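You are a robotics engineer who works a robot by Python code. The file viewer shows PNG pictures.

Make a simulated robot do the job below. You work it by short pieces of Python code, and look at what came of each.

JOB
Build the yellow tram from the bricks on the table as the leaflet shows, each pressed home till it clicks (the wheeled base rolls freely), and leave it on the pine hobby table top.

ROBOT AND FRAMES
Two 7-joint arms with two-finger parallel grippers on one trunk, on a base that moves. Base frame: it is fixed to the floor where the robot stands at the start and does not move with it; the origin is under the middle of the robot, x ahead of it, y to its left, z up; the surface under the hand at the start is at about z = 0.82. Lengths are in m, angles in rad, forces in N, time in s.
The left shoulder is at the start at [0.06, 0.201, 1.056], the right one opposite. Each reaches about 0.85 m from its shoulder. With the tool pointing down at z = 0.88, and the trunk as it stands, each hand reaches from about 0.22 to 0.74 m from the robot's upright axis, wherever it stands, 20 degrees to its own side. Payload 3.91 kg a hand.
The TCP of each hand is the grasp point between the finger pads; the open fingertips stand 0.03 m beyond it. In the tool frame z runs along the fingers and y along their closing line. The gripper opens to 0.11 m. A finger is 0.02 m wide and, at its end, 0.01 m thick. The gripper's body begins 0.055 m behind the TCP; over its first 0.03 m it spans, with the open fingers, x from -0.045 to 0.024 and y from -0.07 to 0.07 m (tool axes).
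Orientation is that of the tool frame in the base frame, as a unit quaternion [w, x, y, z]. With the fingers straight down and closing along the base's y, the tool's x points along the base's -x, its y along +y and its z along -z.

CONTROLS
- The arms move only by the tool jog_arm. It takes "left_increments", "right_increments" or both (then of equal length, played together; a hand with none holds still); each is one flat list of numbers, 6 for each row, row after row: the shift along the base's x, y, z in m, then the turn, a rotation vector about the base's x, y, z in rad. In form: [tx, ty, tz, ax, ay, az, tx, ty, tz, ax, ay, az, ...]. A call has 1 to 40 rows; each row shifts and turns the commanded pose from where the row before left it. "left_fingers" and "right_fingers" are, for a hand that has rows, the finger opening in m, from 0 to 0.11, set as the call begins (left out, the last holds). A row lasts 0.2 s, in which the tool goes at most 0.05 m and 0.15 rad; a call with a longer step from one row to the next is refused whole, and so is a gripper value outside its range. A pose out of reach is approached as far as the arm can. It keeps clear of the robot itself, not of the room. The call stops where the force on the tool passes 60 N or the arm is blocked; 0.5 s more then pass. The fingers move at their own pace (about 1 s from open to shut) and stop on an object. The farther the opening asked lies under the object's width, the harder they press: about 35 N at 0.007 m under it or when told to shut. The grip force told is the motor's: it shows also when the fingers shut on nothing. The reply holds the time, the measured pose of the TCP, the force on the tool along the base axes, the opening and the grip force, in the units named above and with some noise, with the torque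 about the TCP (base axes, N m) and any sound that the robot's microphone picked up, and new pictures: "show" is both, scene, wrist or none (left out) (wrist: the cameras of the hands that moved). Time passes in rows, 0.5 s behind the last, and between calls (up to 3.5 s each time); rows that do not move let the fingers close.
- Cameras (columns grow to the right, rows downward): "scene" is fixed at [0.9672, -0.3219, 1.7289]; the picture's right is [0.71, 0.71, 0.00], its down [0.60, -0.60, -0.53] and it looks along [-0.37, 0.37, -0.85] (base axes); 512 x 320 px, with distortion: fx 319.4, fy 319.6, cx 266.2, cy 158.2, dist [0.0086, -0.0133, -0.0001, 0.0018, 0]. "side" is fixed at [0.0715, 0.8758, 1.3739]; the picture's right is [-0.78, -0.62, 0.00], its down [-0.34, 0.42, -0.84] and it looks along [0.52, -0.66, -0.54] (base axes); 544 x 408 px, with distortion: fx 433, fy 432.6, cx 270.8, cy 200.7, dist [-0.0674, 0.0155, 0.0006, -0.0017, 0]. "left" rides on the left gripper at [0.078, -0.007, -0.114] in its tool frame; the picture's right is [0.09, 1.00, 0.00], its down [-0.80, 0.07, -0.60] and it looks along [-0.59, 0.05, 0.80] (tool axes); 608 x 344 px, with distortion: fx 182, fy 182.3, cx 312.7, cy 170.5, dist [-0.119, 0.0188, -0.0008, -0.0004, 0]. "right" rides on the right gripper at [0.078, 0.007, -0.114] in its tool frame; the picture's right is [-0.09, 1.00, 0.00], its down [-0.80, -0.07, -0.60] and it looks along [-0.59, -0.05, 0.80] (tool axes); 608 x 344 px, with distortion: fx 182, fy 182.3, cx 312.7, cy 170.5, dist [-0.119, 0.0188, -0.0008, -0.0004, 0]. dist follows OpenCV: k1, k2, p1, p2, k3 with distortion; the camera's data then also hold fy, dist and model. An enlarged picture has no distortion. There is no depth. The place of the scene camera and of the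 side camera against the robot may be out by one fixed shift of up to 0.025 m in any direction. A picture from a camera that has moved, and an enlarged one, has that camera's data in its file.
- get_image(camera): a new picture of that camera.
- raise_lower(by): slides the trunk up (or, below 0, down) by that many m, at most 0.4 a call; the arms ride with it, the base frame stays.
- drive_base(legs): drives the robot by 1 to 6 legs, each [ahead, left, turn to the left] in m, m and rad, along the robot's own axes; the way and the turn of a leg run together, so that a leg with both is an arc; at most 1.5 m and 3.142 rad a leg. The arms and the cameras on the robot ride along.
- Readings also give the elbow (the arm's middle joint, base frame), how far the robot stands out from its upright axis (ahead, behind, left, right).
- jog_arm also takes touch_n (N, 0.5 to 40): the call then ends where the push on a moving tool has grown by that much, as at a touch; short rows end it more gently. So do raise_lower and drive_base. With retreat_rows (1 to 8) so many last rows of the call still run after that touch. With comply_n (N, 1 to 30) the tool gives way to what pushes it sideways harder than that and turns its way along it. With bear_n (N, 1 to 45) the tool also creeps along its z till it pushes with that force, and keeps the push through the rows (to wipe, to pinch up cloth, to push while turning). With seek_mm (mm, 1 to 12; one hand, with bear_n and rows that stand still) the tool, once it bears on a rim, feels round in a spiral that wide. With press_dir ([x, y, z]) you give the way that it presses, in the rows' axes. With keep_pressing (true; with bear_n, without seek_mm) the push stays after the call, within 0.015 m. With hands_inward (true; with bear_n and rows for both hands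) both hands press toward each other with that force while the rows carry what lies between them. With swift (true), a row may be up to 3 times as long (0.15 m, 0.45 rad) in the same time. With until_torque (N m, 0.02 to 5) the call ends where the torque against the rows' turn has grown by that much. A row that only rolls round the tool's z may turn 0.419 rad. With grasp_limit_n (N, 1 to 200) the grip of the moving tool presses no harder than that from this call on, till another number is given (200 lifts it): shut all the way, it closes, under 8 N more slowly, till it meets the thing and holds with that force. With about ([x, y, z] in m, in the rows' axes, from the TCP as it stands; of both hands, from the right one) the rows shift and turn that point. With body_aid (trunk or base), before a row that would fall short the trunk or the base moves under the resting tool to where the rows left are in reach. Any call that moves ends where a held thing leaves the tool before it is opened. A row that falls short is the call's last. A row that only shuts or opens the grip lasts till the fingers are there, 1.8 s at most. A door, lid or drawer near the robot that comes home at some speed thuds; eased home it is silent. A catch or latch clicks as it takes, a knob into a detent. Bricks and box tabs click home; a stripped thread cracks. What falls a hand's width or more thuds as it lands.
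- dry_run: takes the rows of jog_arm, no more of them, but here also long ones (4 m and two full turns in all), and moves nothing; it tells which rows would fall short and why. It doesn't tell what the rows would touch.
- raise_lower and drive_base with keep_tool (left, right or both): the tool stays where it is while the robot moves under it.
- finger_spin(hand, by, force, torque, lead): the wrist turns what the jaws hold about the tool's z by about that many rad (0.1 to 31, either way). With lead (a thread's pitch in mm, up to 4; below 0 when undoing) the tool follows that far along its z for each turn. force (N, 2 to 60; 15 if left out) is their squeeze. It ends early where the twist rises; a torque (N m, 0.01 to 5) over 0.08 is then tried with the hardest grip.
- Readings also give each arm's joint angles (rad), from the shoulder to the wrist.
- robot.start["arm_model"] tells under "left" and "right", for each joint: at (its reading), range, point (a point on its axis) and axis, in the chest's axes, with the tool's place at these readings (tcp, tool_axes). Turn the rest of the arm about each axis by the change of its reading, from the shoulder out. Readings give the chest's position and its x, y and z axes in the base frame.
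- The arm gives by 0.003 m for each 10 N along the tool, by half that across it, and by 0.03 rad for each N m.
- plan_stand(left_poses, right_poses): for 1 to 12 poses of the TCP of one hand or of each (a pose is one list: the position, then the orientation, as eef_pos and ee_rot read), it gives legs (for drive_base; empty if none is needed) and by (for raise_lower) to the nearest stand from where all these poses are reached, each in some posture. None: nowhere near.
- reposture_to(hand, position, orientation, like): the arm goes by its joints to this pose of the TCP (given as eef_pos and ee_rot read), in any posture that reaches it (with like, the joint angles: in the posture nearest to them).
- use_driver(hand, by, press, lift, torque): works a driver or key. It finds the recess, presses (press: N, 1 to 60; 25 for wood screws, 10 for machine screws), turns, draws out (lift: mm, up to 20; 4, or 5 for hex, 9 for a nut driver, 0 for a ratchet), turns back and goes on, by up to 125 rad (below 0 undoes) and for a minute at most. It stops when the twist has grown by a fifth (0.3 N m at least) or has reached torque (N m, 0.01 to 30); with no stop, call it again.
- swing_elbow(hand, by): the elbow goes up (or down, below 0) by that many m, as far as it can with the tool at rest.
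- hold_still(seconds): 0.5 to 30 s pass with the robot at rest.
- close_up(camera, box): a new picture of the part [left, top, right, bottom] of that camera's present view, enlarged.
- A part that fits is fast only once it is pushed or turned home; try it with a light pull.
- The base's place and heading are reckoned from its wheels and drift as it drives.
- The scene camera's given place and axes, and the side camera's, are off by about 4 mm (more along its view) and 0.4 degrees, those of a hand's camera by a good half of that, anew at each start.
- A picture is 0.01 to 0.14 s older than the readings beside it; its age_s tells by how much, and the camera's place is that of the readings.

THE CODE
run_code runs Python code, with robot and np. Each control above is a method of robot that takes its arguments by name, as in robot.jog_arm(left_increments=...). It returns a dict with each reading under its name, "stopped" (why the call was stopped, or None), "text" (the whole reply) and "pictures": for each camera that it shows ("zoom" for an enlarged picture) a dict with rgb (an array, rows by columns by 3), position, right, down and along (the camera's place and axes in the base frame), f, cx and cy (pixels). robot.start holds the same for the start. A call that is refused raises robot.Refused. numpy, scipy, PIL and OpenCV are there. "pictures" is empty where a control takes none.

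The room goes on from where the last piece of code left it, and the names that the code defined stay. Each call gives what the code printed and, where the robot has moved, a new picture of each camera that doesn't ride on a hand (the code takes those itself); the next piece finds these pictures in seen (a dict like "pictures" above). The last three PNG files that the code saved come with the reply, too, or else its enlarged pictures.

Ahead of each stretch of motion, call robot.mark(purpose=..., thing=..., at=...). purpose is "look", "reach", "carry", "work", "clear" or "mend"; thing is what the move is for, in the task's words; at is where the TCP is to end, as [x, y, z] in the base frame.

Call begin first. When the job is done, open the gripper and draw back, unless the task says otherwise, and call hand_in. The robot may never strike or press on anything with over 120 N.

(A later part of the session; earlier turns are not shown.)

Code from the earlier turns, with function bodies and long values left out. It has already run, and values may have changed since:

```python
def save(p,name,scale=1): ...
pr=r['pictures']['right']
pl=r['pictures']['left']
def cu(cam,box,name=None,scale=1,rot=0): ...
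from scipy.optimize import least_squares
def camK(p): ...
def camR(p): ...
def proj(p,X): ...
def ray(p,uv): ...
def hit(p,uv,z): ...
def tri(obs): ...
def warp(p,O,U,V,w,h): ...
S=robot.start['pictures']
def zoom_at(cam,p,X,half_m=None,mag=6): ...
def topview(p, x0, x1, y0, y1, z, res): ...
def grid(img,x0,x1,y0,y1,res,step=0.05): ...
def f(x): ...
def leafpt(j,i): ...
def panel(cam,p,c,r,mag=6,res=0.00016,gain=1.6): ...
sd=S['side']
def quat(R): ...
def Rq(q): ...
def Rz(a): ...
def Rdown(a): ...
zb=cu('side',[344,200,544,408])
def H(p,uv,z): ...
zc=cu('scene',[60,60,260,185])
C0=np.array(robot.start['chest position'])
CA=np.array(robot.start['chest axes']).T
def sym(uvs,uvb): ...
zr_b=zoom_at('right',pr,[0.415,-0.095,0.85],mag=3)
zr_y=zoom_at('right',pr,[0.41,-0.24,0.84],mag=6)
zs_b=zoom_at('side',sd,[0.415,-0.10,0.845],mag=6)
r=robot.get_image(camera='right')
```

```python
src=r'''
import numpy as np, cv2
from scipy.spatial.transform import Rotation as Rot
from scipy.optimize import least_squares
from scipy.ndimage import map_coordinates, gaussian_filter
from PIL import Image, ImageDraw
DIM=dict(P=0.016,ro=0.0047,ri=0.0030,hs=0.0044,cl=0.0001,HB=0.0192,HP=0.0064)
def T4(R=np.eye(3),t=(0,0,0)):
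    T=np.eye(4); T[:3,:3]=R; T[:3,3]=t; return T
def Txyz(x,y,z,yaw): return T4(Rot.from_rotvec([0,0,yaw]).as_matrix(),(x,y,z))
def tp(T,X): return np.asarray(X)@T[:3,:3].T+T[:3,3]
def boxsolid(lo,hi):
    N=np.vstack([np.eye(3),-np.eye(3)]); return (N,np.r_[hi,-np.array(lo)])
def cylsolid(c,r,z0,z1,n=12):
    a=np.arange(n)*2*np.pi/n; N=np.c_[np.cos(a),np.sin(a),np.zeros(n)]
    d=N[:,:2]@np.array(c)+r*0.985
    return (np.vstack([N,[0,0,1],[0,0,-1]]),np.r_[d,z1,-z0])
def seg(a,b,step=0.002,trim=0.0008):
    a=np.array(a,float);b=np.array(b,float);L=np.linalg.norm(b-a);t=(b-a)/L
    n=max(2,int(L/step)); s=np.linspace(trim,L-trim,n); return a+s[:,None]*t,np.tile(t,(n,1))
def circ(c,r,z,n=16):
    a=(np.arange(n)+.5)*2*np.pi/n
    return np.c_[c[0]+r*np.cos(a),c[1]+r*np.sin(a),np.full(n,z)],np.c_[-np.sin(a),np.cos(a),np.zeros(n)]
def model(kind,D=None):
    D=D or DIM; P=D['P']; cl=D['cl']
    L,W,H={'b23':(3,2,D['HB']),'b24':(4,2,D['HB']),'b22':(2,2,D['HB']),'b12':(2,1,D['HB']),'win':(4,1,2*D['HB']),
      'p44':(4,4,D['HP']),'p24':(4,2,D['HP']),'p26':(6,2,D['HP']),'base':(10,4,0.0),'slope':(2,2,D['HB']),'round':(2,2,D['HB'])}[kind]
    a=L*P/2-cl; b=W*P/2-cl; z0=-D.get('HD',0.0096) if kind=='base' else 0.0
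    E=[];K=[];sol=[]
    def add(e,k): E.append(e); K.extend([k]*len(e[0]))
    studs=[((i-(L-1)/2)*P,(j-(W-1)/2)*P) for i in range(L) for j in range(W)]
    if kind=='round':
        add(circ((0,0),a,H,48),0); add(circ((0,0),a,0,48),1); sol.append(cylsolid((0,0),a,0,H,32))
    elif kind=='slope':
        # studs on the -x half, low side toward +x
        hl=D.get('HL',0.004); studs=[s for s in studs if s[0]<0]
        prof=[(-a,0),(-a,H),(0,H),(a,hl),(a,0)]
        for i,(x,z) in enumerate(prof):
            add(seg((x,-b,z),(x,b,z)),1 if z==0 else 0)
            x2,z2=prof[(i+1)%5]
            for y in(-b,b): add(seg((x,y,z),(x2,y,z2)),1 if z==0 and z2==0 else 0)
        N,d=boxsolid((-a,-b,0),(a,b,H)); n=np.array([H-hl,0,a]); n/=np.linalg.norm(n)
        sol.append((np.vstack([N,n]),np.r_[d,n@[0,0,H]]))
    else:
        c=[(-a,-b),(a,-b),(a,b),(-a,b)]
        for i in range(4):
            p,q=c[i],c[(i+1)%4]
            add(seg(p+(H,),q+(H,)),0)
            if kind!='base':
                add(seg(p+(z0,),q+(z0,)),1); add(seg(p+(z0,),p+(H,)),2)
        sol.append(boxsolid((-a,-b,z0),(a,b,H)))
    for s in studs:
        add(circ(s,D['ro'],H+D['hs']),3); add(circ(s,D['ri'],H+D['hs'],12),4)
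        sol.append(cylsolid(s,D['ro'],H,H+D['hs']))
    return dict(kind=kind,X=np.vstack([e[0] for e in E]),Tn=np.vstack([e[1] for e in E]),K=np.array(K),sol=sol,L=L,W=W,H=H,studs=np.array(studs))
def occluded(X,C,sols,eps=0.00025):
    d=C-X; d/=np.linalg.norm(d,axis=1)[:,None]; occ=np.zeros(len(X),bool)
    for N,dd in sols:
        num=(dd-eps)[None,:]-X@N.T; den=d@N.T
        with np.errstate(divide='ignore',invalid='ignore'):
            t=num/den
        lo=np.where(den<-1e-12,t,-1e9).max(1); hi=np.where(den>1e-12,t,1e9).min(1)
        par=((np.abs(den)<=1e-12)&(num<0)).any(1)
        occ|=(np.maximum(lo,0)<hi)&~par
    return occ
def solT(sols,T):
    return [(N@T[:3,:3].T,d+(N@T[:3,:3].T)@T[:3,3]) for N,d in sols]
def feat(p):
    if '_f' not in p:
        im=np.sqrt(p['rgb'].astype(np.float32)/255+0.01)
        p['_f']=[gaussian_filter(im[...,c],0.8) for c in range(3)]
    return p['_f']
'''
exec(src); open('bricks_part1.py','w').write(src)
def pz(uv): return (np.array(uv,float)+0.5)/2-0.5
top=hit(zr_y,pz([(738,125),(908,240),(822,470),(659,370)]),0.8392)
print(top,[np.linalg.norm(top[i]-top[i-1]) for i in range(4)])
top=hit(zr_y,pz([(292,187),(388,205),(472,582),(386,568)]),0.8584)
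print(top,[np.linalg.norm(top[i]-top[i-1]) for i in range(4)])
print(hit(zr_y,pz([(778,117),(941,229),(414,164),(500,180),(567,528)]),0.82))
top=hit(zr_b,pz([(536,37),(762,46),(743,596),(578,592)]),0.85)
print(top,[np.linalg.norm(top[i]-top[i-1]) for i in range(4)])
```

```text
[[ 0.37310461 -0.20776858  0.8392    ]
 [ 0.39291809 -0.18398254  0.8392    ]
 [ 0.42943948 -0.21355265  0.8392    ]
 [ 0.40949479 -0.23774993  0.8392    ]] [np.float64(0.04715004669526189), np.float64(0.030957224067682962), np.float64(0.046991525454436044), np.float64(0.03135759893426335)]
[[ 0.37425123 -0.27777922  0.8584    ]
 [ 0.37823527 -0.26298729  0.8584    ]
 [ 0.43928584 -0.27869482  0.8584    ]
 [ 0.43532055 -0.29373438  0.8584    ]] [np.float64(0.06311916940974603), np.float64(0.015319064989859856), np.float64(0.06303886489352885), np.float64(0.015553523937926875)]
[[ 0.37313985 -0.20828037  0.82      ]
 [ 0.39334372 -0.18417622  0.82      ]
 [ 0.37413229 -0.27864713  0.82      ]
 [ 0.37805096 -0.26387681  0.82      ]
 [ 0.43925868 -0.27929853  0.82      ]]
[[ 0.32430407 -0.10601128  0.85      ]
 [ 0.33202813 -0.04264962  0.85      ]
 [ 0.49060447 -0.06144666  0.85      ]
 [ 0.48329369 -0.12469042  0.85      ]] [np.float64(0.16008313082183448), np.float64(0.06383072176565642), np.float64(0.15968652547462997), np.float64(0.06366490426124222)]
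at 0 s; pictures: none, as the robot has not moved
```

```python
src2=r'''
def search(p,X,Tn,rng,sig=None,thr=0.004):
    uv=proj(p,X); t=proj(p,X+Tn*1e-4)-uv; ln=np.linalg.norm(t,axis=1); t/=np.maximum(ln,1e-9)[:,None]; n=np.c_[-t[:,1],t[:,0]]
    h,w=p['rgb'].shape[:2]
    ok=(uv[:,0]>rng+3)&(uv[:,0]<w-rng-4)&(uv[:,1]>rng+3)&(uv[:,1]<h-rng-4)
    s=np.arange(-rng-0.5,rng+0.51,0.25); G=0
    for f in feat(p):
        v=0
        for o in(-1,0,1):
            q=uv[:,None,:]+s[None,:,None]*n[:,None,:]+o*t[:,None,:]
            v=v+map_coordinates(f,[q[...,1],q[...,0]],order=1,mode='nearest')
        v/=3; G=G+(v[:,4:]-v[:,:-4])**2
    G=np.sqrt(G); s=s[2:-2]
    sig=sig or rng*0.7
    pk=np.zeros_like(G,bool); pk[:,1:-1]=(G[:,1:-1]>=G[:,:-2])&(G[:,1:-1]>G[:,2:])
    sc=np.where(pk,np.sqrt(G)*np.exp(-0.5*(s/sig)**2),0); i=np.clip(sc.argmax(1),1,len(s)-2); r=np.arange(len(X))
    g=G[r,i]; den=G[r,i-1]-2*g+G[r,i+1]; off=np.where(den<0,0.5*(G[r,i-1]-G[r,i+1])/np.minimum(den,-1e-9),0).clip(-1,1)
    ok&=(sc[r,i]>0)&(g>thr)
    return uv+n*(s[i]+0.25*off)[:,None],n,np.minimum(g/0.03,1.0)**0.5,ok
def dT(x,c):
    R=Rot.from_rotvec(x[3:6]).as_matrix(); return T4(R,c-R@c+x[:3])
def vis(items,p,extra=(),kinds=None):
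    sols=[s for m,T in items for s in solT(m['sol'],T)]+list(extra)
    X=np.vstack([tp(T,m['X']) for m,T in items]); Tn=np.vstack([m['Tn']@T[:3,:3].T for m,T in items]); K=np.concatenate([m['K'] for m,T in items])
    v=~occluded(X,np.array(p['position']),sols)
    if kinds is not None: v&=np.isin(K,kinds)
    return X[v],Tn[v],K[v]
def fit(items,T,pics,dof=(0,1,2,5),rngs=(6,4,3,2,1.5),extra=(),kinds=None,prior=None,thr=0.004):
    """items: [(model,T in group)], T: group pose; returns new pose, stats"""
    dof=list(dof); T0=T.copy()
    for rng in rngs:
        its=[(m,T@Ti) for m,Ti in items]; data=[]
        for p in pics:
            X,Tn,K=vis(its,p,p.get('occ',[])+list(extra),kinds)
            if len(X)==0: continue
            q,n,w,ok=search(p,X,Tn,rng,thr=thr); data.append((p,X[ok],q[ok],n[ok],w[ok]))
        c=T[:3,3].copy()
        def res(y):
            x=np.zeros(6); x[dof]=y; x[:3]*=1e-3; x[3:]*=1e-2; D=dT(x,c)
            return np.concatenate([w*((proj(p,tp(D,X))-q)*n).sum(1) for p,X,q,n,w in data]+[y*0.02])
        s=least_squares(res,np.zeros(len(dof)),loss='cauchy',f_scale=max(0.4,rng*0.25))
        x=np.zeros(6); x[dof]=s.x; x[:3]*=1e-3; x[3:]*=1e-2; T=dT(x,c)@T
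    cov=np.linalg.inv(s.jac.T@s.jac)*0.5**2
    return T,dict(n=len(s.fun),med=round(float(np.median(np.abs(s.fun))),3),sd=np.round(np.sqrt(np.diag(cov)),3))
def overlay(p,items,scale=2,extra=(),gain=1.0,crop=None):
    im=Image.fromarray(np.clip(255*(p['rgb']/255.)**(1/gain),0,255).astype(np.uint8)); im=im.resize((im.width*scale,im.height*scale),Image.LANCZOS); d=ImageDraw.Draw(im)
    X,Tn,K=vis(items,p,p.get('occ',[])+list(extra)); uv=(proj(p,X)+0.5)*scale-0.5
    for u,v in uv: d.ellipse([u-1,v-1,u+1,v+1],fill=(0,255,255))
    if crop is not None:
        lo=np.maximum(uv.min(0)-crop,0); hi=np.minimum(uv.max(0)+crop,[im.width,im.height]); im=im.crop((lo[0],lo[1],hi[0],hi[1]))
    return im
def desc(T):
    R=T[:3,:3]; yaw=np.arctan2(R[1,0],R[0,0])
    return 'xyz %.4f %.4f %.4f yaw %.2f tilt(x,y) %.2f %.2f'%(*T[:3,3],np.degrees(yaw),np.degrees(R[0,2]),np.degrees(R[1,2]))
def yawof(T): return float(np.arctan2(T[1,0],T[0,0]))
'''
exec(src2); open('bricks_part2.py','w').write(src2)
I4=np.eye(4)
M={k:model(k) for k in ['b23','b24','b22','b12','win','p44','p24','p26','base','slope','round']}
Ta,st=fit([(M['b23'],I4)],Txyz(0.4012,-0.2108,0.82,np.radians(-39.2)),[zr_y],rngs=(3,3,2,2,1.5)); print(desc(Ta),st)
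Tw,st=fit([(M['win'],I4)],Txyz(0.4068,-0.2783,0.82,np.radians(-14.5)),[zr_y],rngs=(3,3,2,2,1.5)); print(desc(Tw),st)
Tb,st=fit([(M['base'],I4)],Txyz(0.4076,-0.0837,0.85,np.radians(-6.7)),[zr_b],rngs=(3,3,2,2,1.5)); print(desc(Tb),st)
overlay(zr_y,[(M['b23'],Ta),(M['win'],Tw)],3,crop=30).save('z1.png')
overlay(zr_b,[(M['base'],Tb)],3,gain=1.8,crop=30).save('z2.png')
```

```text
xyz 0.4016 -0.2125 0.8161 yaw -39.52 tilt(x,y) 0.00 0.00 {'n': 307, 'med': 0.262, 'sd': array([0.038, 0.145, 0.339, 0.137])}
xyz 0.4071 -0.2807 0.8166 yaw -14.36 tilt(x,y) 0.00 0.00 {'n': 276, 'med': 0.326, 'sd': array([0.041, 0.218, 0.341, 0.147])}
xyz 0.4073 -0.0838 0.8520 yaw -6.73 tilt(x,y) 0.00 0.00 {'n': 1294, 'med': 0.309, 'sd': array([0.022, 0.026, 0.132, 0.045])}
at 0 s; pictures: z1.png, z2.png
```

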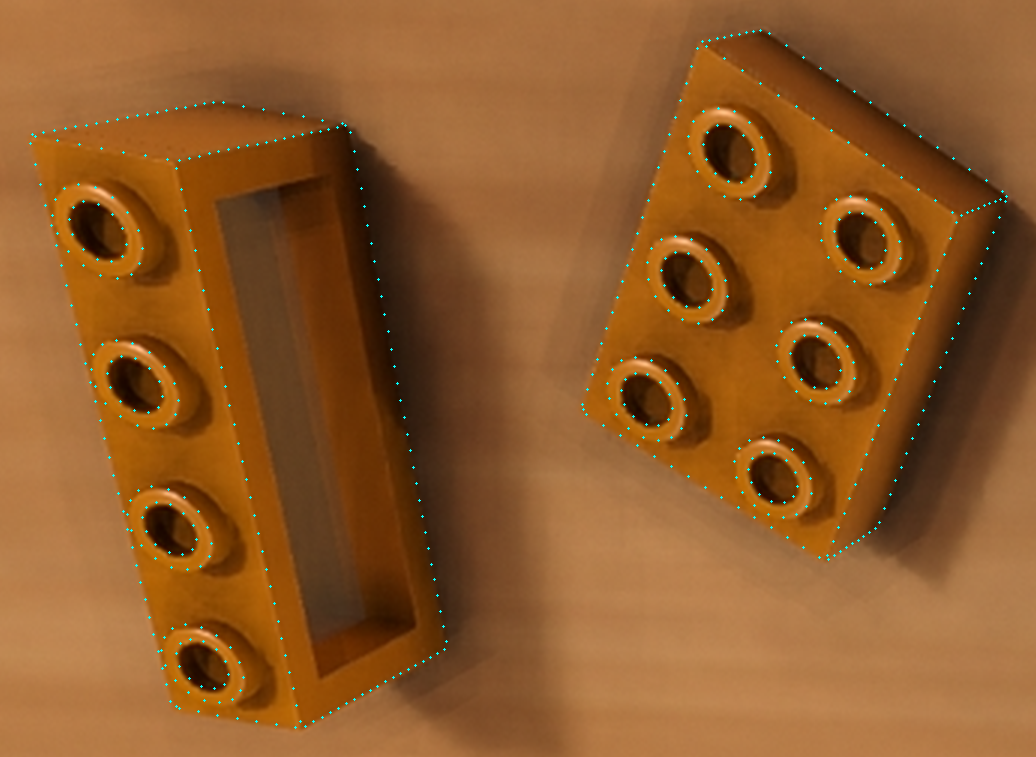

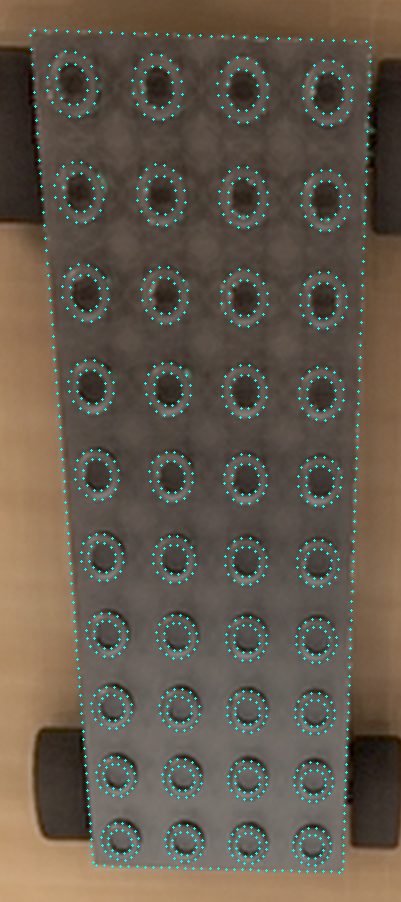

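```python
guess={'Y1':('b23',0.4016,-0.2125),'Y2':('b23',0.385,0.085),'Y3':('b23',0.452,0.175),'Y4':('b23',0.525,0.34),'L1':('b24',0.53,0.088),'L2':('b24',0.61,0.22),
'WW2':('win',0.43,0.545),'YW2':('win',0.385,0.415),'PA':('p44',0.675,0.34),'PB':('p44',0.90,0.25),'PM':('p24',0.77,0.225),'R1':('b12',0.46,0.615),'R2':('b12',0.80,0.525),
'G':('p26',0.865,0.405),'S1':('slope',0.385,0.28),'S2':('slope',0.55,0.585),'K':('b22',0.86,0.175),'O':('round',0.505,0.44),'WW1':('win',0.325,-0.27),'YW1':('win',0.407,-0.28)}
sc=S['scene']; ZS={}; tiles=[]
for k,(kind,x,y) in guess.items():
    ZS[k]=zoom_at('scene',sc,[x+0.005,y-0.02,0.83])
    a=(x-0.05+0.005,x+0.05+0.005,y-0.05-0.02,y+0.05-0.02)
    im=grid(topview(ZS[k],*a,0.82+M[kind]['H'],0.0004)[:249,:249],*a,0.0004,0.05); ImageDraw.Draw(im).text((100,235),k,fill=(255,255,255)); tiles.append(np.array(im))
Image.fromarray(np.vstack([np.hstack(tiles[i*5:i*5+5]) for i in range(4)])).save('z1.png')
```

```text
at 0 s; pictures: z1.png
```

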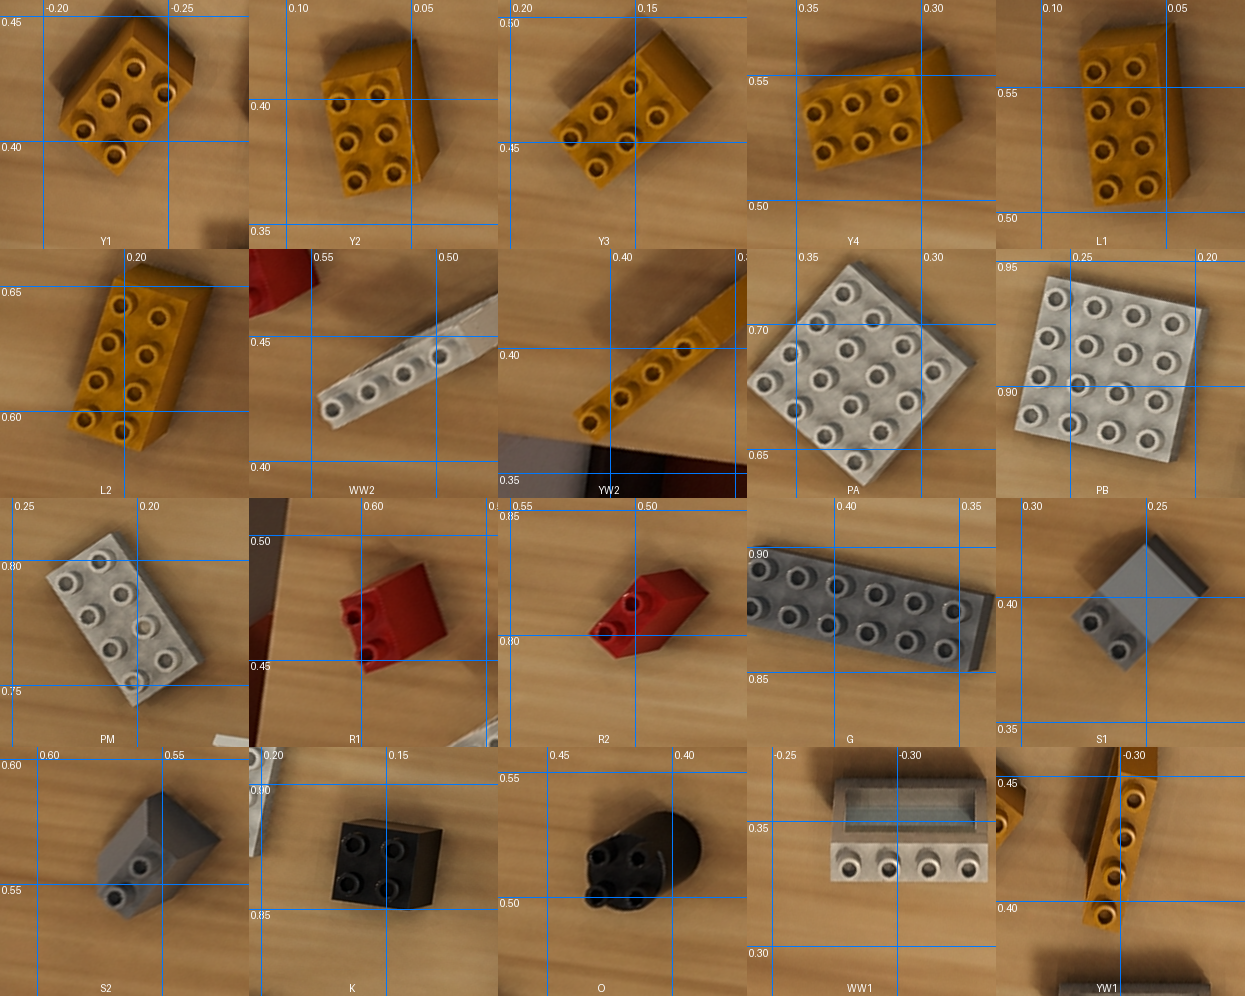

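```python
seed={'Y1':(.4166,-.2333,-39.5),'Y2':(.388,.0662,11),'Y3':(.4586,.156,-50),'Y4':(.5328,.3228,-75),'L1':(.535,.0664,6),'L2':(.6186,.199,-18),'WW2':(.4334,.5186,-64),'YW2':(.3868,.3874,-52),
'PA':(.68,.326,-41),'PB':(.9074,.235,-11.5),'PM':(.7758,.2066,34),'R1':(.4622,.596,19),'R2':(.8078,.504,-42),'G':(.876,.39,78),'S1':(.393,.258,-45),'S2':(.558,.568,49),'K':(.867,.155,-8),'O':(.51,.42,-3),'WW1':(.334,-.305,90),'YW1':(.42,-.30,-14.4)}
KIND={k:v[0] for k,v in guess.items()}
def contrast(p,items):
    X,Tn,K=vis(items,p,p.get('occ',[]))
    uv=proj(p,X); t=proj(p,X+Tn*1e-4)-uv; t/=np.maximum(np.linalg.norm(t,axis=1),1e-9)[:,None]; return X,uv,np.c_[-t[:,1],t[:,0]]
def coarse(items,T,p,rad=0.006,step=0.0005,dyaw=(0,),blur=1.0):
    fs=[gaussian_filter(f,blur) for f in feat(p)]; gx=[np.gradient(f,axis=1) for f in fs]; gy=[np.gradient(f,axis=0) for f in fs]
    best=(-1,None); g=np.arange(-rad,rad+1e-9,step); D=np.array([(a,b,0) for a in g for b in g])
    for dy in dyaw:
        T1=T@Txyz(0,0,0,np.radians(dy)); X,uv,n=contrast(p,[(m,T1@Ti) for m,Ti in items])
        if len(X)>500: i=np.random.RandomState(0).choice(len(X),500,replace=False); X=X[i]; n=n[i]
        q=proj(p,X[None]+D[:,None]); G=0
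        for a,b in zip(gx,gy):
            G=G+(map_coordinates(a,[q[...,1],q[...,0]],order=1)*n[:,0]+map_coordinates(b,[q[...,1],q[...,0]],order=1)*n[:,1])**2
        s=(G**0.25).mean(1); i=s.argmax()
        if s[i]>best[0]: best=(s[i],T4(t=D[i])@T1)
    return best[1]
TS={}; tiles=[]
def tile(p,items,sz=250,gain=1.3):
    im=overlay(p,items,4,gain=gain,crop=20); s=sz/max(im.size); im=im.resize((int(im.width*s),int(im.height*s)),Image.LANCZOS); o=Image.new('RGB',(sz,sz)); o.paste(im,(0,0)); return np.array(o)
def sheet(tiles,name,n=5):
    t=list(tiles)+[np.zeros_like(tiles[0])]*(-len(tiles)%n); Image.fromarray(np.vstack([np.hstack(t[i:i+n]) for i in range(0,len(t),n)])).save(name)
for k,(x,y,a) in seed.items():
    it=[(M[KIND[k]],I4)]
    T=coarse(it,Txyz(x,y,0.82,np.radians(a)),ZS[k],0.003,0.0005,(-3,0,3))
    TS[k],st=fit(it,T,[ZS[k]],dof=(0,1,5),rngs=(2,2,1.5,1.5)); print(k,desc(TS[k]),st); tiles.append(tile(ZS[k],[(M[KIND[k]],TS[k])]))
sheet(tiles,'z1.png')
```

```text
Y1 xyz 0.4142 -0.2325 0.8200 yaw -39.26 tilt(x,y) 0.00 0.00 {'n': 282, 'med': 0.461, 'sd': array([0.049, 0.048, 0.275])}
Y2 xyz 0.3874 0.0664 0.8200 yaw 11.65 tilt(x,y) 0.00 0.00 {'n': 287, 'med': 0.411, 'sd': array([0.062, 0.05 , 0.318])}
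Y3 xyz 0.4582 0.1564 0.8200 yaw -49.24 tilt(x,y) 0.00 0.00 {'n': 273, 'med': 0.427, 'sd': array([0.058, 0.056, 0.367])}
Y4 xyz 0.5326 0.3228 0.8200 yaw -76.03 tilt(x,y) 0.00 0.00 {'n': 281, 'med': 0.382, 'sd': array([0.056, 0.063, 0.332])}
L1 xyz 0.5354 0.0666 0.8200 yaw 5.89 tilt(x,y) 0.00 0.00 {'n': 358, 'med': 0.425, 'sd': array([0.051, 0.043, 0.213])}
L2 xyz 0.6190 0.1992 0.8200 yaw -17.85 tilt(x,y) 0.00 0.00 {'n': 361, 'med': 0.433, 'sd': array([0.053, 0.044, 0.218])}
WW2 xyz 0.4342 0.5162 0.8200 yaw -63.30 tilt(x,y) 0.00 0.00 {'n': 280, 'med': 0.328, 'sd': array([0.057, 0.084, 0.167])}
YW2 xyz 0.3881 0.3860 0.8200 yaw -51.02 tilt(x,y) 0.00 0.00 {'n': 265, 'med': 0.361, 'sd': array([0.067, 0.074, 0.201])}
PA xyz 0.6797 0.3263 0.8200 yaw -41.07 tilt(x,y) 0.00 0.00 {'n': 619, 'med': 0.328, 'sd': array([0.035, 0.035, 0.138])}
PB xyz 0.9071 0.2353 0.8200 yaw -12.06 tilt(x,y) 0.00 0.00 {'n': 597, 'med': 0.415, 'sd': array([0.033, 0.031, 0.119])}
PM xyz 0.7763 0.2064 0.8200 yaw 33.89 tilt(x,y) 0.00 0.00 {'n': 343, 'med': 0.373, 'sd': array([0.046, 0.042, 0.2  ])}
R1 xyz 0.4622 0.5963 0.8200 yaw 18.98 tilt(x,y) 0.00 0.00 {'n': 137, 'med': 0.46, 'sd': array([0.11 , 0.112, 1.018])}
R2 xyz 0.8078 0.5032 0.8200 yaw -43.20 tilt(x,y) 0.00 0.00 {'n': 143, 'med': 0.482, 'sd': array([0.07 , 0.11 , 0.568])}
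G xyz 0.8756 0.3898 0.8200 yaw 77.88 tilt(x,y) 0.00 0.00 {'n': 517, 'med': 0.375, 'sd': array([0.035, 0.043, 0.12 ])}
S1 xyz 0.3927 0.2582 0.8200 yaw -45.20 tilt(x,y) 0.00 0.00 {'n': 179, 'med': 0.308, 'sd': array([0.08 , 0.08 , 0.536])}
S2 xyz 0.5580 0.5663 0.8200 yaw 50.16 tilt(x,y) 0.00 0.00 {'n': 157, 'med': 0.35, 'sd': array([0.109, 0.102, 0.655])}
K xyz 0.8673 0.1544 0.8200 yaw -8.01 tilt(x,y) 0.00 0.00 {'n': 206, 'med': 0.404, 'sd': array([0.058, 0.052, 0.393])}
O xyz 0.5104 0.4188 0.8200 yaw -2.89 tilt(x,y) 0.00 0.00 {'n': 149, 'med': 0.404, 'sd': array([0.09 , 0.082, 0.896])}
WW1 xyz 0.3341 -0.3046 0.8200 yaw 89.78 tilt(x,y) 0.00 0.00 {'n': 244, 'med': 0.4, 'sd': array([0.044, 0.063, 0.236])}
YW1 xyz 0.4202 -0.2991 0.8200 yaw -13.50 tilt(x,y) 0.00 0.00 {'n': 258, 'med': 0.462, 'sd': array([0.068, 0.039, 0.164])}
at 0 s; pictures: z1.png
```

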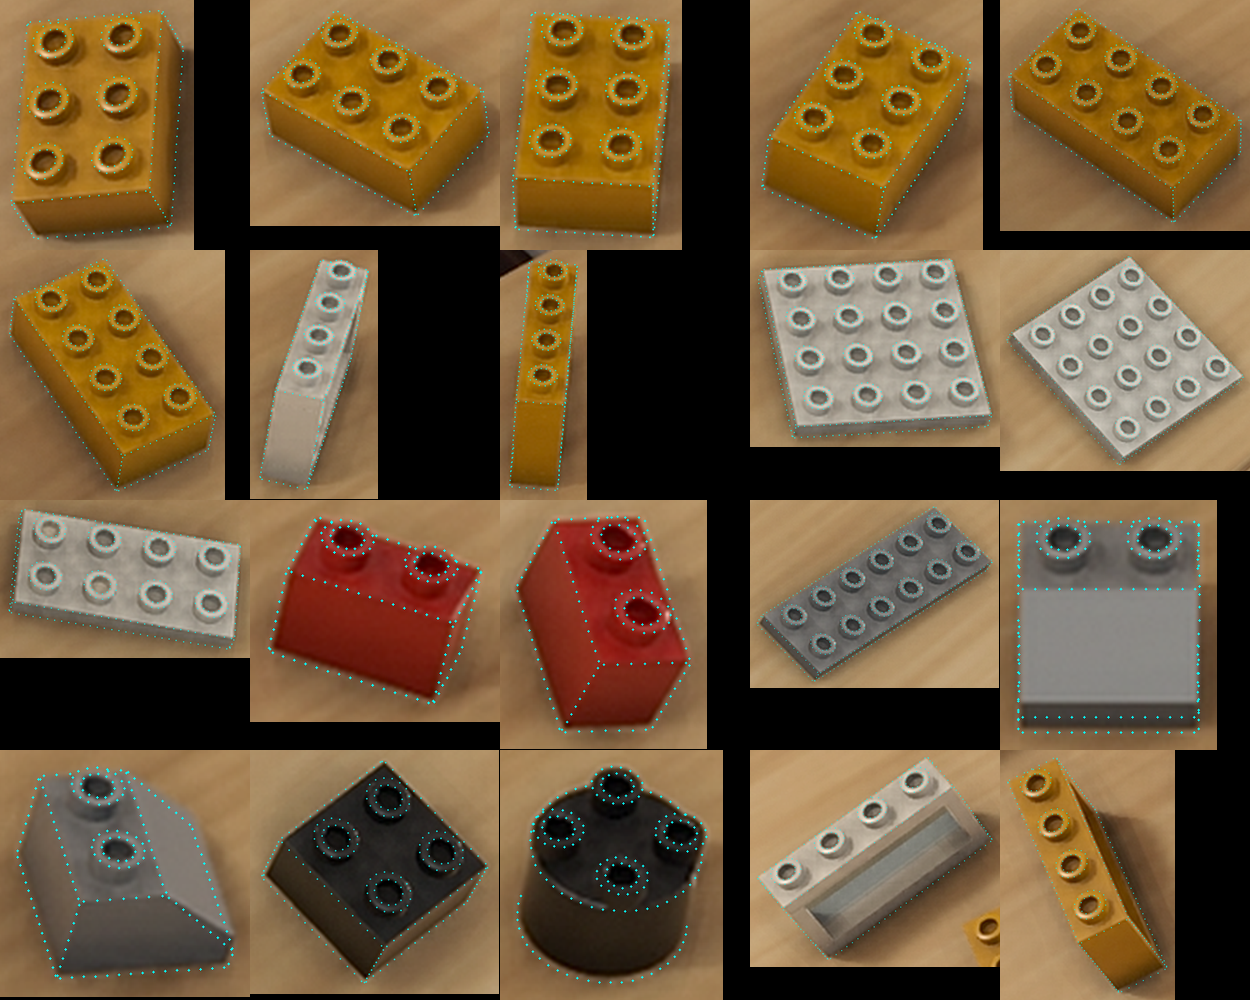

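```python
ZH={'left':{},'right':{},'side':{}}; TH={'left':{},'right':{},'side':{}}; tiles=[]
lists={'right':['Y1','YW1','WW1','Y2','Y3','S1','Y4'],'left':['Y2','Y3','L1','S1','YW2','Y4','WW2','R1','O'],'side':['Y1','Y2','Y3','Y4','L1','L2','PA','PB','G','R1','R2','S1','S2','WW2','YW2','O']}
for cam,p0 in [('right',pr),('left',pl),('side',sd)]:
    for k in lists[cam]:
        off={'right':(-0.012,0.02,-0.002),'left':(-0.008,0.02,0),'side':(0,0.017,0)}[cam]
        T=T4(t=off)@TS[k]; it=[(M[KIND[k]],I4)]
        z=zoom_at(cam,p0,T[:3,3]+[0,0,0.012]); ZH[cam][k]=z
        T=coarse(it,T,z,0.016,0.0005,(0,))
        TH[cam][k],st=fit(it,T,[z],dof=(0,1,5),rngs=(3,2,2,1.5)); print(cam,k,desc(TH[cam][k]),np.round(1000*(TH[cam][k]-TS[k])[:2,3],1),st['med']); tiles.append(tile(z,[(M[KIND[k]],TH[cam][k])],200))
sheet(tiles,'z1.png',7)
```

```text
right Y1 xyz 0.4015 -0.2117 0.8180 yaw -39.59 tilt(x,y) 0.00 0.00 [-12.7  20.8] 0.307
right YW1 xyz 0.4069 -0.2798 0.8180 yaw -14.57 tilt(x,y) 0.00 0.00 [-13.3  19.3] 0.344
right WW1 xyz 0.3196 -0.2848 0.8180 yaw 89.41 tilt(x,y) 0.00 0.00 [-14.5  19.8] 0.321
right Y2 xyz 0.3760 0.0914 0.8180 yaw 11.42 tilt(x,y) 0.00 0.00 [-11.4  25. ] 0.26
right Y3 xyz 0.4483 0.1825 0.8180 yaw -49.73 tilt(x,y) 0.00 0.00 [-9.8 26.1] 0.303
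right S1 xyz 0.3827 0.2859 0.8180 yaw -44.95 tilt(x,y) 0.00 0.00 [-10.   27.6] 0.441
right Y4 xyz 0.5247 0.3504 0.8180 yaw -76.74 tilt(x,y) 0.00 0.00 [-8.  27.6] 0.281
left Y2 xyz 0.3748 0.0917 0.8200 yaw 10.94 tilt(x,y) 0.00 0.00 [-12.6  25.3] 0.432
left Y3 xyz 0.4474 0.1816 0.8200 yaw -50.33 tilt(x,y) 0.00 0.00 [-10.7  25.2] 0.448
left L1 xyz 0.5240 0.0899 0.8200 yaw 5.06 tilt(x,y) 0.00 0.00 [-11.4  23.3] 0.383
left S1 xyz 0.3830 0.2845 0.8200 yaw -46.06 tilt(x,y) 0.00 0.00 [-9.7 26.2] 0.411
left YW2 xyz 0.3799 0.4138 0.8200 yaw -52.57 tilt(x,y) 0.00 0.00 [-8.2 27.8] 0.32
left Y4 xyz 0.5251 0.3482 0.8200 yaw -77.04 tilt(x,y) 0.00 0.00 [-7.5 25.4] 0.438
left WW2 xyz 0.4281 0.5445 0.8200 yaw -64.32 tilt(x,y) 0.00 0.00 [-6.1 28.3] 0.421
left R1 xyz 0.4576 0.6248 0.8200 yaw 18.93 tilt(x,y) 0.00 0.00 [-4.6 28.5] 0.531
left O xyz 0.5034 0.4455 0.8200 yaw -3.39 tilt(x,y) 0.00 0.00 [-6.9 26.7] 0.392
side Y1 xyz 0.4084 -0.2146 0.8200 yaw -40.07 tilt(x,y) 0.00 0.00 [-5.8 17.9] 0.49
side Y2 xyz 0.3846 0.0843 0.8200 yaw 11.35 tilt(x,y) 0.00 0.00 [-2.9 17.9] 0.463
side Y3 xyz 0.4554 0.1734 0.8200 yaw -50.09 tilt(x,y) 0.00 0.00 [-2.8 17. ] 0.451
side Y4 xyz 0.5315 0.3390 0.8200 yaw -75.97 tilt(x,y) 0.00 0.00 [-1.1 16.2] 0.535
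side L1 xyz 0.5316 0.0831 0.8200 yaw 5.37 tilt(x,y) 0.00 0.00 [-3.8 16.5] 0.337
side L2 xyz 0.6161 0.2146 0.8200 yaw -18.59 tilt(x,y) 0.00 0.00 [-2.9 15.5] 0.535
side PA xyz 0.6781 0.3409 0.8200 yaw -41.54 tilt(x,y) 0.00 0.00 [-1.6 14.6] 0.503
side PB xyz 0.9045 0.2482 0.8200 yaw -12.52 tilt(x,y) 0.00 0.00 [-2.5 12.9] 0.439
side G xyz 0.8744 0.4028 0.8200 yaw 77.57 tilt(x,y) 0.00 0.00 [-1.2 13. ] 0.47
side R1 xyz 0.4631 0.6119 0.8200 yaw 18.62 tilt(x,y) 0.00 0.00 [ 0.9 15.6] 0.443
side R2 xyz 0.8069 0.5167 0.8200 yaw -41.94 tilt(x,y) 0.00 0.00 [-0.9 13.5] 0.389
side S1 xyz 0.3913 0.2752 0.8200 yaw -45.21 tilt(x,y) 0.00 0.00 [-1.4 17. ] 0.425
side S2 xyz 0.5585 0.5813 0.8200 yaw 49.80 tilt(x,y) 0.00 0.00 [ 0.5 14.9] 0.408
side WW2 xyz 0.4343 0.5328 0.8200 yaw -63.19 tilt(x,y) 0.00 0.00 [ 0.2 16.7] 0.492
side YW2 xyz 0.3873 0.4034 0.8200 yaw -51.92 tilt(x,y) 0.00 0.00 [-0.8 17.4] 0.517
side O xyz 0.5094 0.4349 0.8200 yaw -3.18 tilt(x,y) 0.00 0.00 [-1. 16.] 0.611
at 0 s; pictures: z1.png
```

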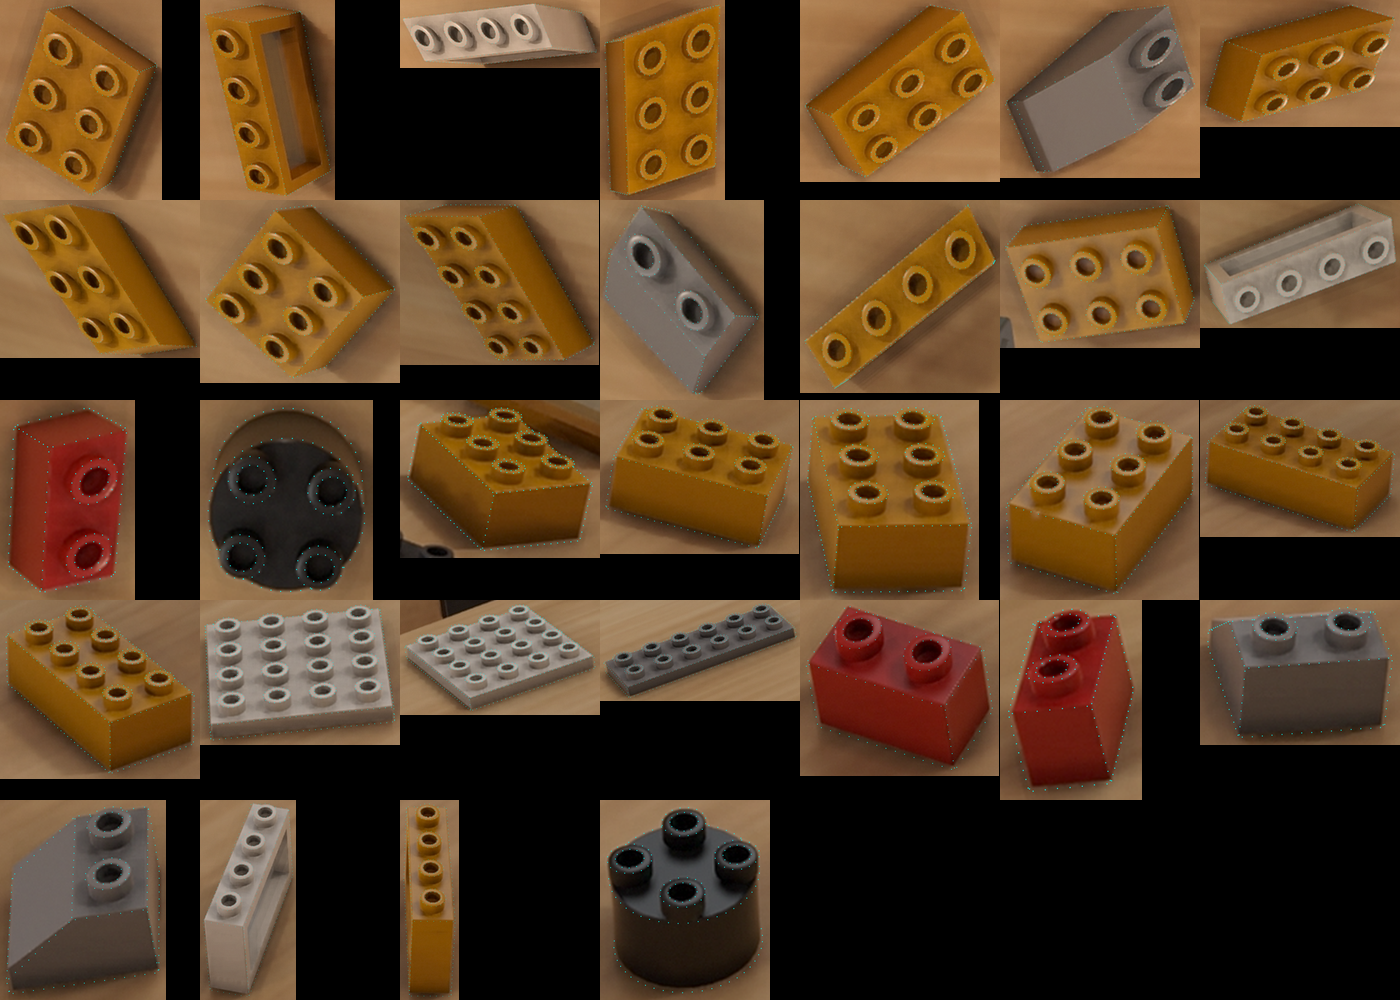

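```python
from scipy.sparse import lil_matrix
def corr(p,x):
    # x: shift (base axes), rotvec (base axes)
    q={k:v for k,v in p.items()}; R=Rot.from_rotvec(x[3:]).as_matrix()
    q['position']=np.array(p['position'])+x[:3]
    A=camR(p)@R.T; q['right'],q['down'],q['along']=A
    return q
DIM['HL']=0.0064
cams=['scene','side','left','right']; dk=['P','ro','ri','hs','cl','HB','HP','HL']
obs=[('scene',k,ZS[k],TS[k]) for k in TS]+[(c,k,ZH[c][k],TH[c][k]) for c in ['side','left','right'] for k in TH[c]]
names=list(TS)
for o in obs: feat(o[2])
camx={c:np.zeros(6) for c in cams}; camx['scene'][:3]=[-0.01,0.024,0]; camx['side'][:3]=[-0.008,0.008,0]
PP={k:np.array([TS[k][0,3]-0.01,TS[k][1,3]+0.024,yawof(TS[k])]) for k in names}; ZT=0.82
for it in range(4):
    M={k:model(k) for k in M}
    JD={k:np.stack([(model(k,{**DIM,d:DIM[d]+1e-7})['X']-M[k]['X'])/1e-7 for d in dk],-1) for k in set(KIND.values())}
    data=[]
    for c,k,p,T in obs:
        m=M[KIND[k]]
        if it>0: pc=corr(p,camx[c]); T=Txyz(PP[k][0],PP[k][1],ZT,PP[k][2])
        else: pc=p
        X=tp(T,m['X']); v=~occluded(X,np.array(pc['position']),solT(m['sol'],T))
        q,n,w,ok=search(pc,X,m['Tn']@T[:3,:3].T,2 if it<3 else 1.5); ok&=v
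        data.append((c,k,p,m['X'][ok],JD[KIND[k]][ok],q[ok],n[ok],w[ok],m['K'][ok]))
    def unpack(y):
        cx={c:y[6*i:6*i+6]*1e-3 for i,c in enumerate(cams)}; dd=y[24:32]*1e-3; zt=y[32]*1e-3+0.82
        pp={k:y[33+3*i:36+3*i]*np.array([1e-3,1e-3,1e-2]) for i,k in enumerate(names)}; return cx,dd,zt,pp
    def res(y):
        cx,dd,zt,pp=unpack(y); r=[]
        for c,k,p,X,J,q,n,w,K in data:
            r.append(w*((proj(corr(p,cx[c]),tp(Txyz(pp[k][0],pp[k][1],zt,pp[k][2]),X+J@dd))-q)*n).sum(1))
        pri=[cx['left'][:3]/0.002,cx['right'][:3]/0.002,cx['left'][3:]/0.004,cx['right'][3:]/0.004,(cx['scene'][:3]-cx['side'][:3])/0.006,cx['scene'][3:]/0.007,cx['side'][3:]/0.007]
        return np.concatenate(r+[np.concatenate(pri)*0.5,[dd[0]*1e3*1000]])
    y0=np.r_[np.concatenate([camx[c] for c in cams])*1e3,np.zeros(8),(ZT-0.82)*1e3,np.concatenate([PP[k]/np.array([1e-3,1e-3,1e-2]) for k in names])]
    s=least_squares(res,y0,loss='soft_l1',f_scale=0.4,max_nfev=15)
    camx,dd,ZT,PP=unpack(s.x)
    for d,v in zip(dk,dd): DIM[d]+=v
    print(it,np.median(np.abs(s.fun)),ZT,{k:round(v*1e3,2) for k,v in DIM.items()})
for c in cams: print(c,np.round(camx[c]*1e3,1))
for k in names: print(k,np.round(PP[k][:2],4),round(np.degrees(PP[k][2]),1))
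```

```text
0 0.23829540256349313 0.8201797348868141 {'P': np.float64(15.91), 'ro': np.float64(4.58), 'ri': np.float64(2.81), 'hs': np.float64(4.26), 'cl': np.float64(0.3), 'HB': np.float64(18.92), 'HP': np.float64(6.23), 'HL': np.float64(6.89)}
1 0.2221592291249672 0.8227091113408854 {'P': np.float64(15.91), 'ro': np.float64(4.58), 'ri': np.float64(2.81), 'hs': np.float64(4.25), 'cl': np.float64(0.32), 'HB': np.float64(18.8), 'HP': np.float64(6.11), 'HL': np.float64(6.86)}
2 0.22145019973879942 0.8227345246184855 {'P': np.float64(15.91), 'ro': np.float64(4.58), 'ri': np.float64(2.81), 'hs': np.float64(4.25), 'cl': np.float64(0.33), 'HB': np.float64(18.79), 'HP': np.float64(6.1), 'HL': np.float64(6.85)}
3 0.21873499813391892 0.8227591938717032 {'P': np.float64(15.91), 'ro': np.float64(4.58), 'ri': np.float64(2.81), 'hs': np.float64(4.24), 'cl': np.float64(0.33), 'HB': np.float64(18.79), 'HP': np.float64(6.1), 'HL': np.float64(6.85)}
scene [-14.2  21.5   6.2  -1.3  -2.2  -7.1]
side [-10.3  10.9   6.1   1.    0.6   1.4]
left [ 0.  -1.6  0.1 -0.7  1.3  5.8]
right [-0.   1.6 -0.1  1.  -1.1 -2.2]
Y1 [ 0.401  -0.2078] -39.8
Y2 [0.3765 0.0917] 11.3
Y3 [0.4482 0.1817] -49.9
Y4 [0.5241 0.3478] -76.6
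L1 [0.5247 0.0909] 5.5
L2 [0.6095 0.2233] -18.2
WW2 [0.4267 0.5422] -63.8
YW2 [0.3797 0.4121] -52.2
PA [0.6715 0.3504] -41.4
PB [0.8986 0.2578] -12.4
PM [0.7673 0.2297] 33.4
R1 [0.4555 0.6221] 18.6
R2 [0.8008 0.5268] -42.3
G [0.8684 0.4129] 77.5
S1 [0.3835 0.2839] -45.6
S2 [0.5511 0.5913] 50.2
K [0.8583 0.1773] -8.5
O [0.5022 0.4442] -3.1
WW1 [ 0.32   -0.2798] 89.4
YW1 [ 0.4062 -0.275 ] -14.6
at 0 s; pictures: none, as the robot has not moved
```

```python
sc_=0.016/DIM['P']
for d in DIM: DIM[d]*=sc_
M={k:model(k) for k in M}
def toolT(r,h): return T4(Rq(r[h+'_ee_rot']),r[h+'_eef_pos'])
st0=robot.start; ims=[]
for h,p0 in [('right',pr),('left',pl)]:
    Tt=toolT(st0,h); row=[]
    Rc=Tt[:3,:3].T@camR(p0).T; print(h,np.round(Tt[:3,:3].T@(p0['position']-Tt[:3,3]),4),np.round(Rc.T,4))
    for sgn in(-1,1):
        z=zoom_at(h,p0,tp(Tt,[0,sgn*0.056,0.012]),mag=5)
        im=Image.fromarray(np.clip(255*(z['rgb']/255.)**0.7,0,255).astype(np.uint8)); d=ImageDraw.Draw(im)
        for a,b in [((-.01,.055,.03),(.01,.055,.03)),((-.01,.055,.03),(-.01,.055,0)),((.01,.055,.03),(.01,.055,0)),((.01,.055,.03),(.01,.065,.03))]:
            uv=proj(z,tp(Tt,np.array([a,b])*[1,sgn,1])); d.line([tuple(uv[0]),tuple(uv[1])],fill=(0,255,255))
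        row.append(np.array(im)[:340])
    ims.append(np.hstack(row))
Image.fromarray(np.vstack(ims)).save('z1.png')
cu('side',[190,110,310,205],'z2.png',2)
cu('side',[360,15,450,105],'z3.png',2)
```

```text
right [ 0.0791  0.0057 -0.1147] [[-9.110e-02  9.958e-01  6.000e-04]
 [-8.013e-01 -7.300e-02 -5.938e-01]
 [-5.912e-01 -5.450e-02  8.046e-01]]
left [ 0.0783 -0.0062 -0.1131] [[ 0.0858  0.9963  0.0011]
 [-0.8017  0.0696 -0.5936]
 [-0.5915  0.05    0.8047]]
at 0 s; pictures: z1.png, z2.png, z3.png
```

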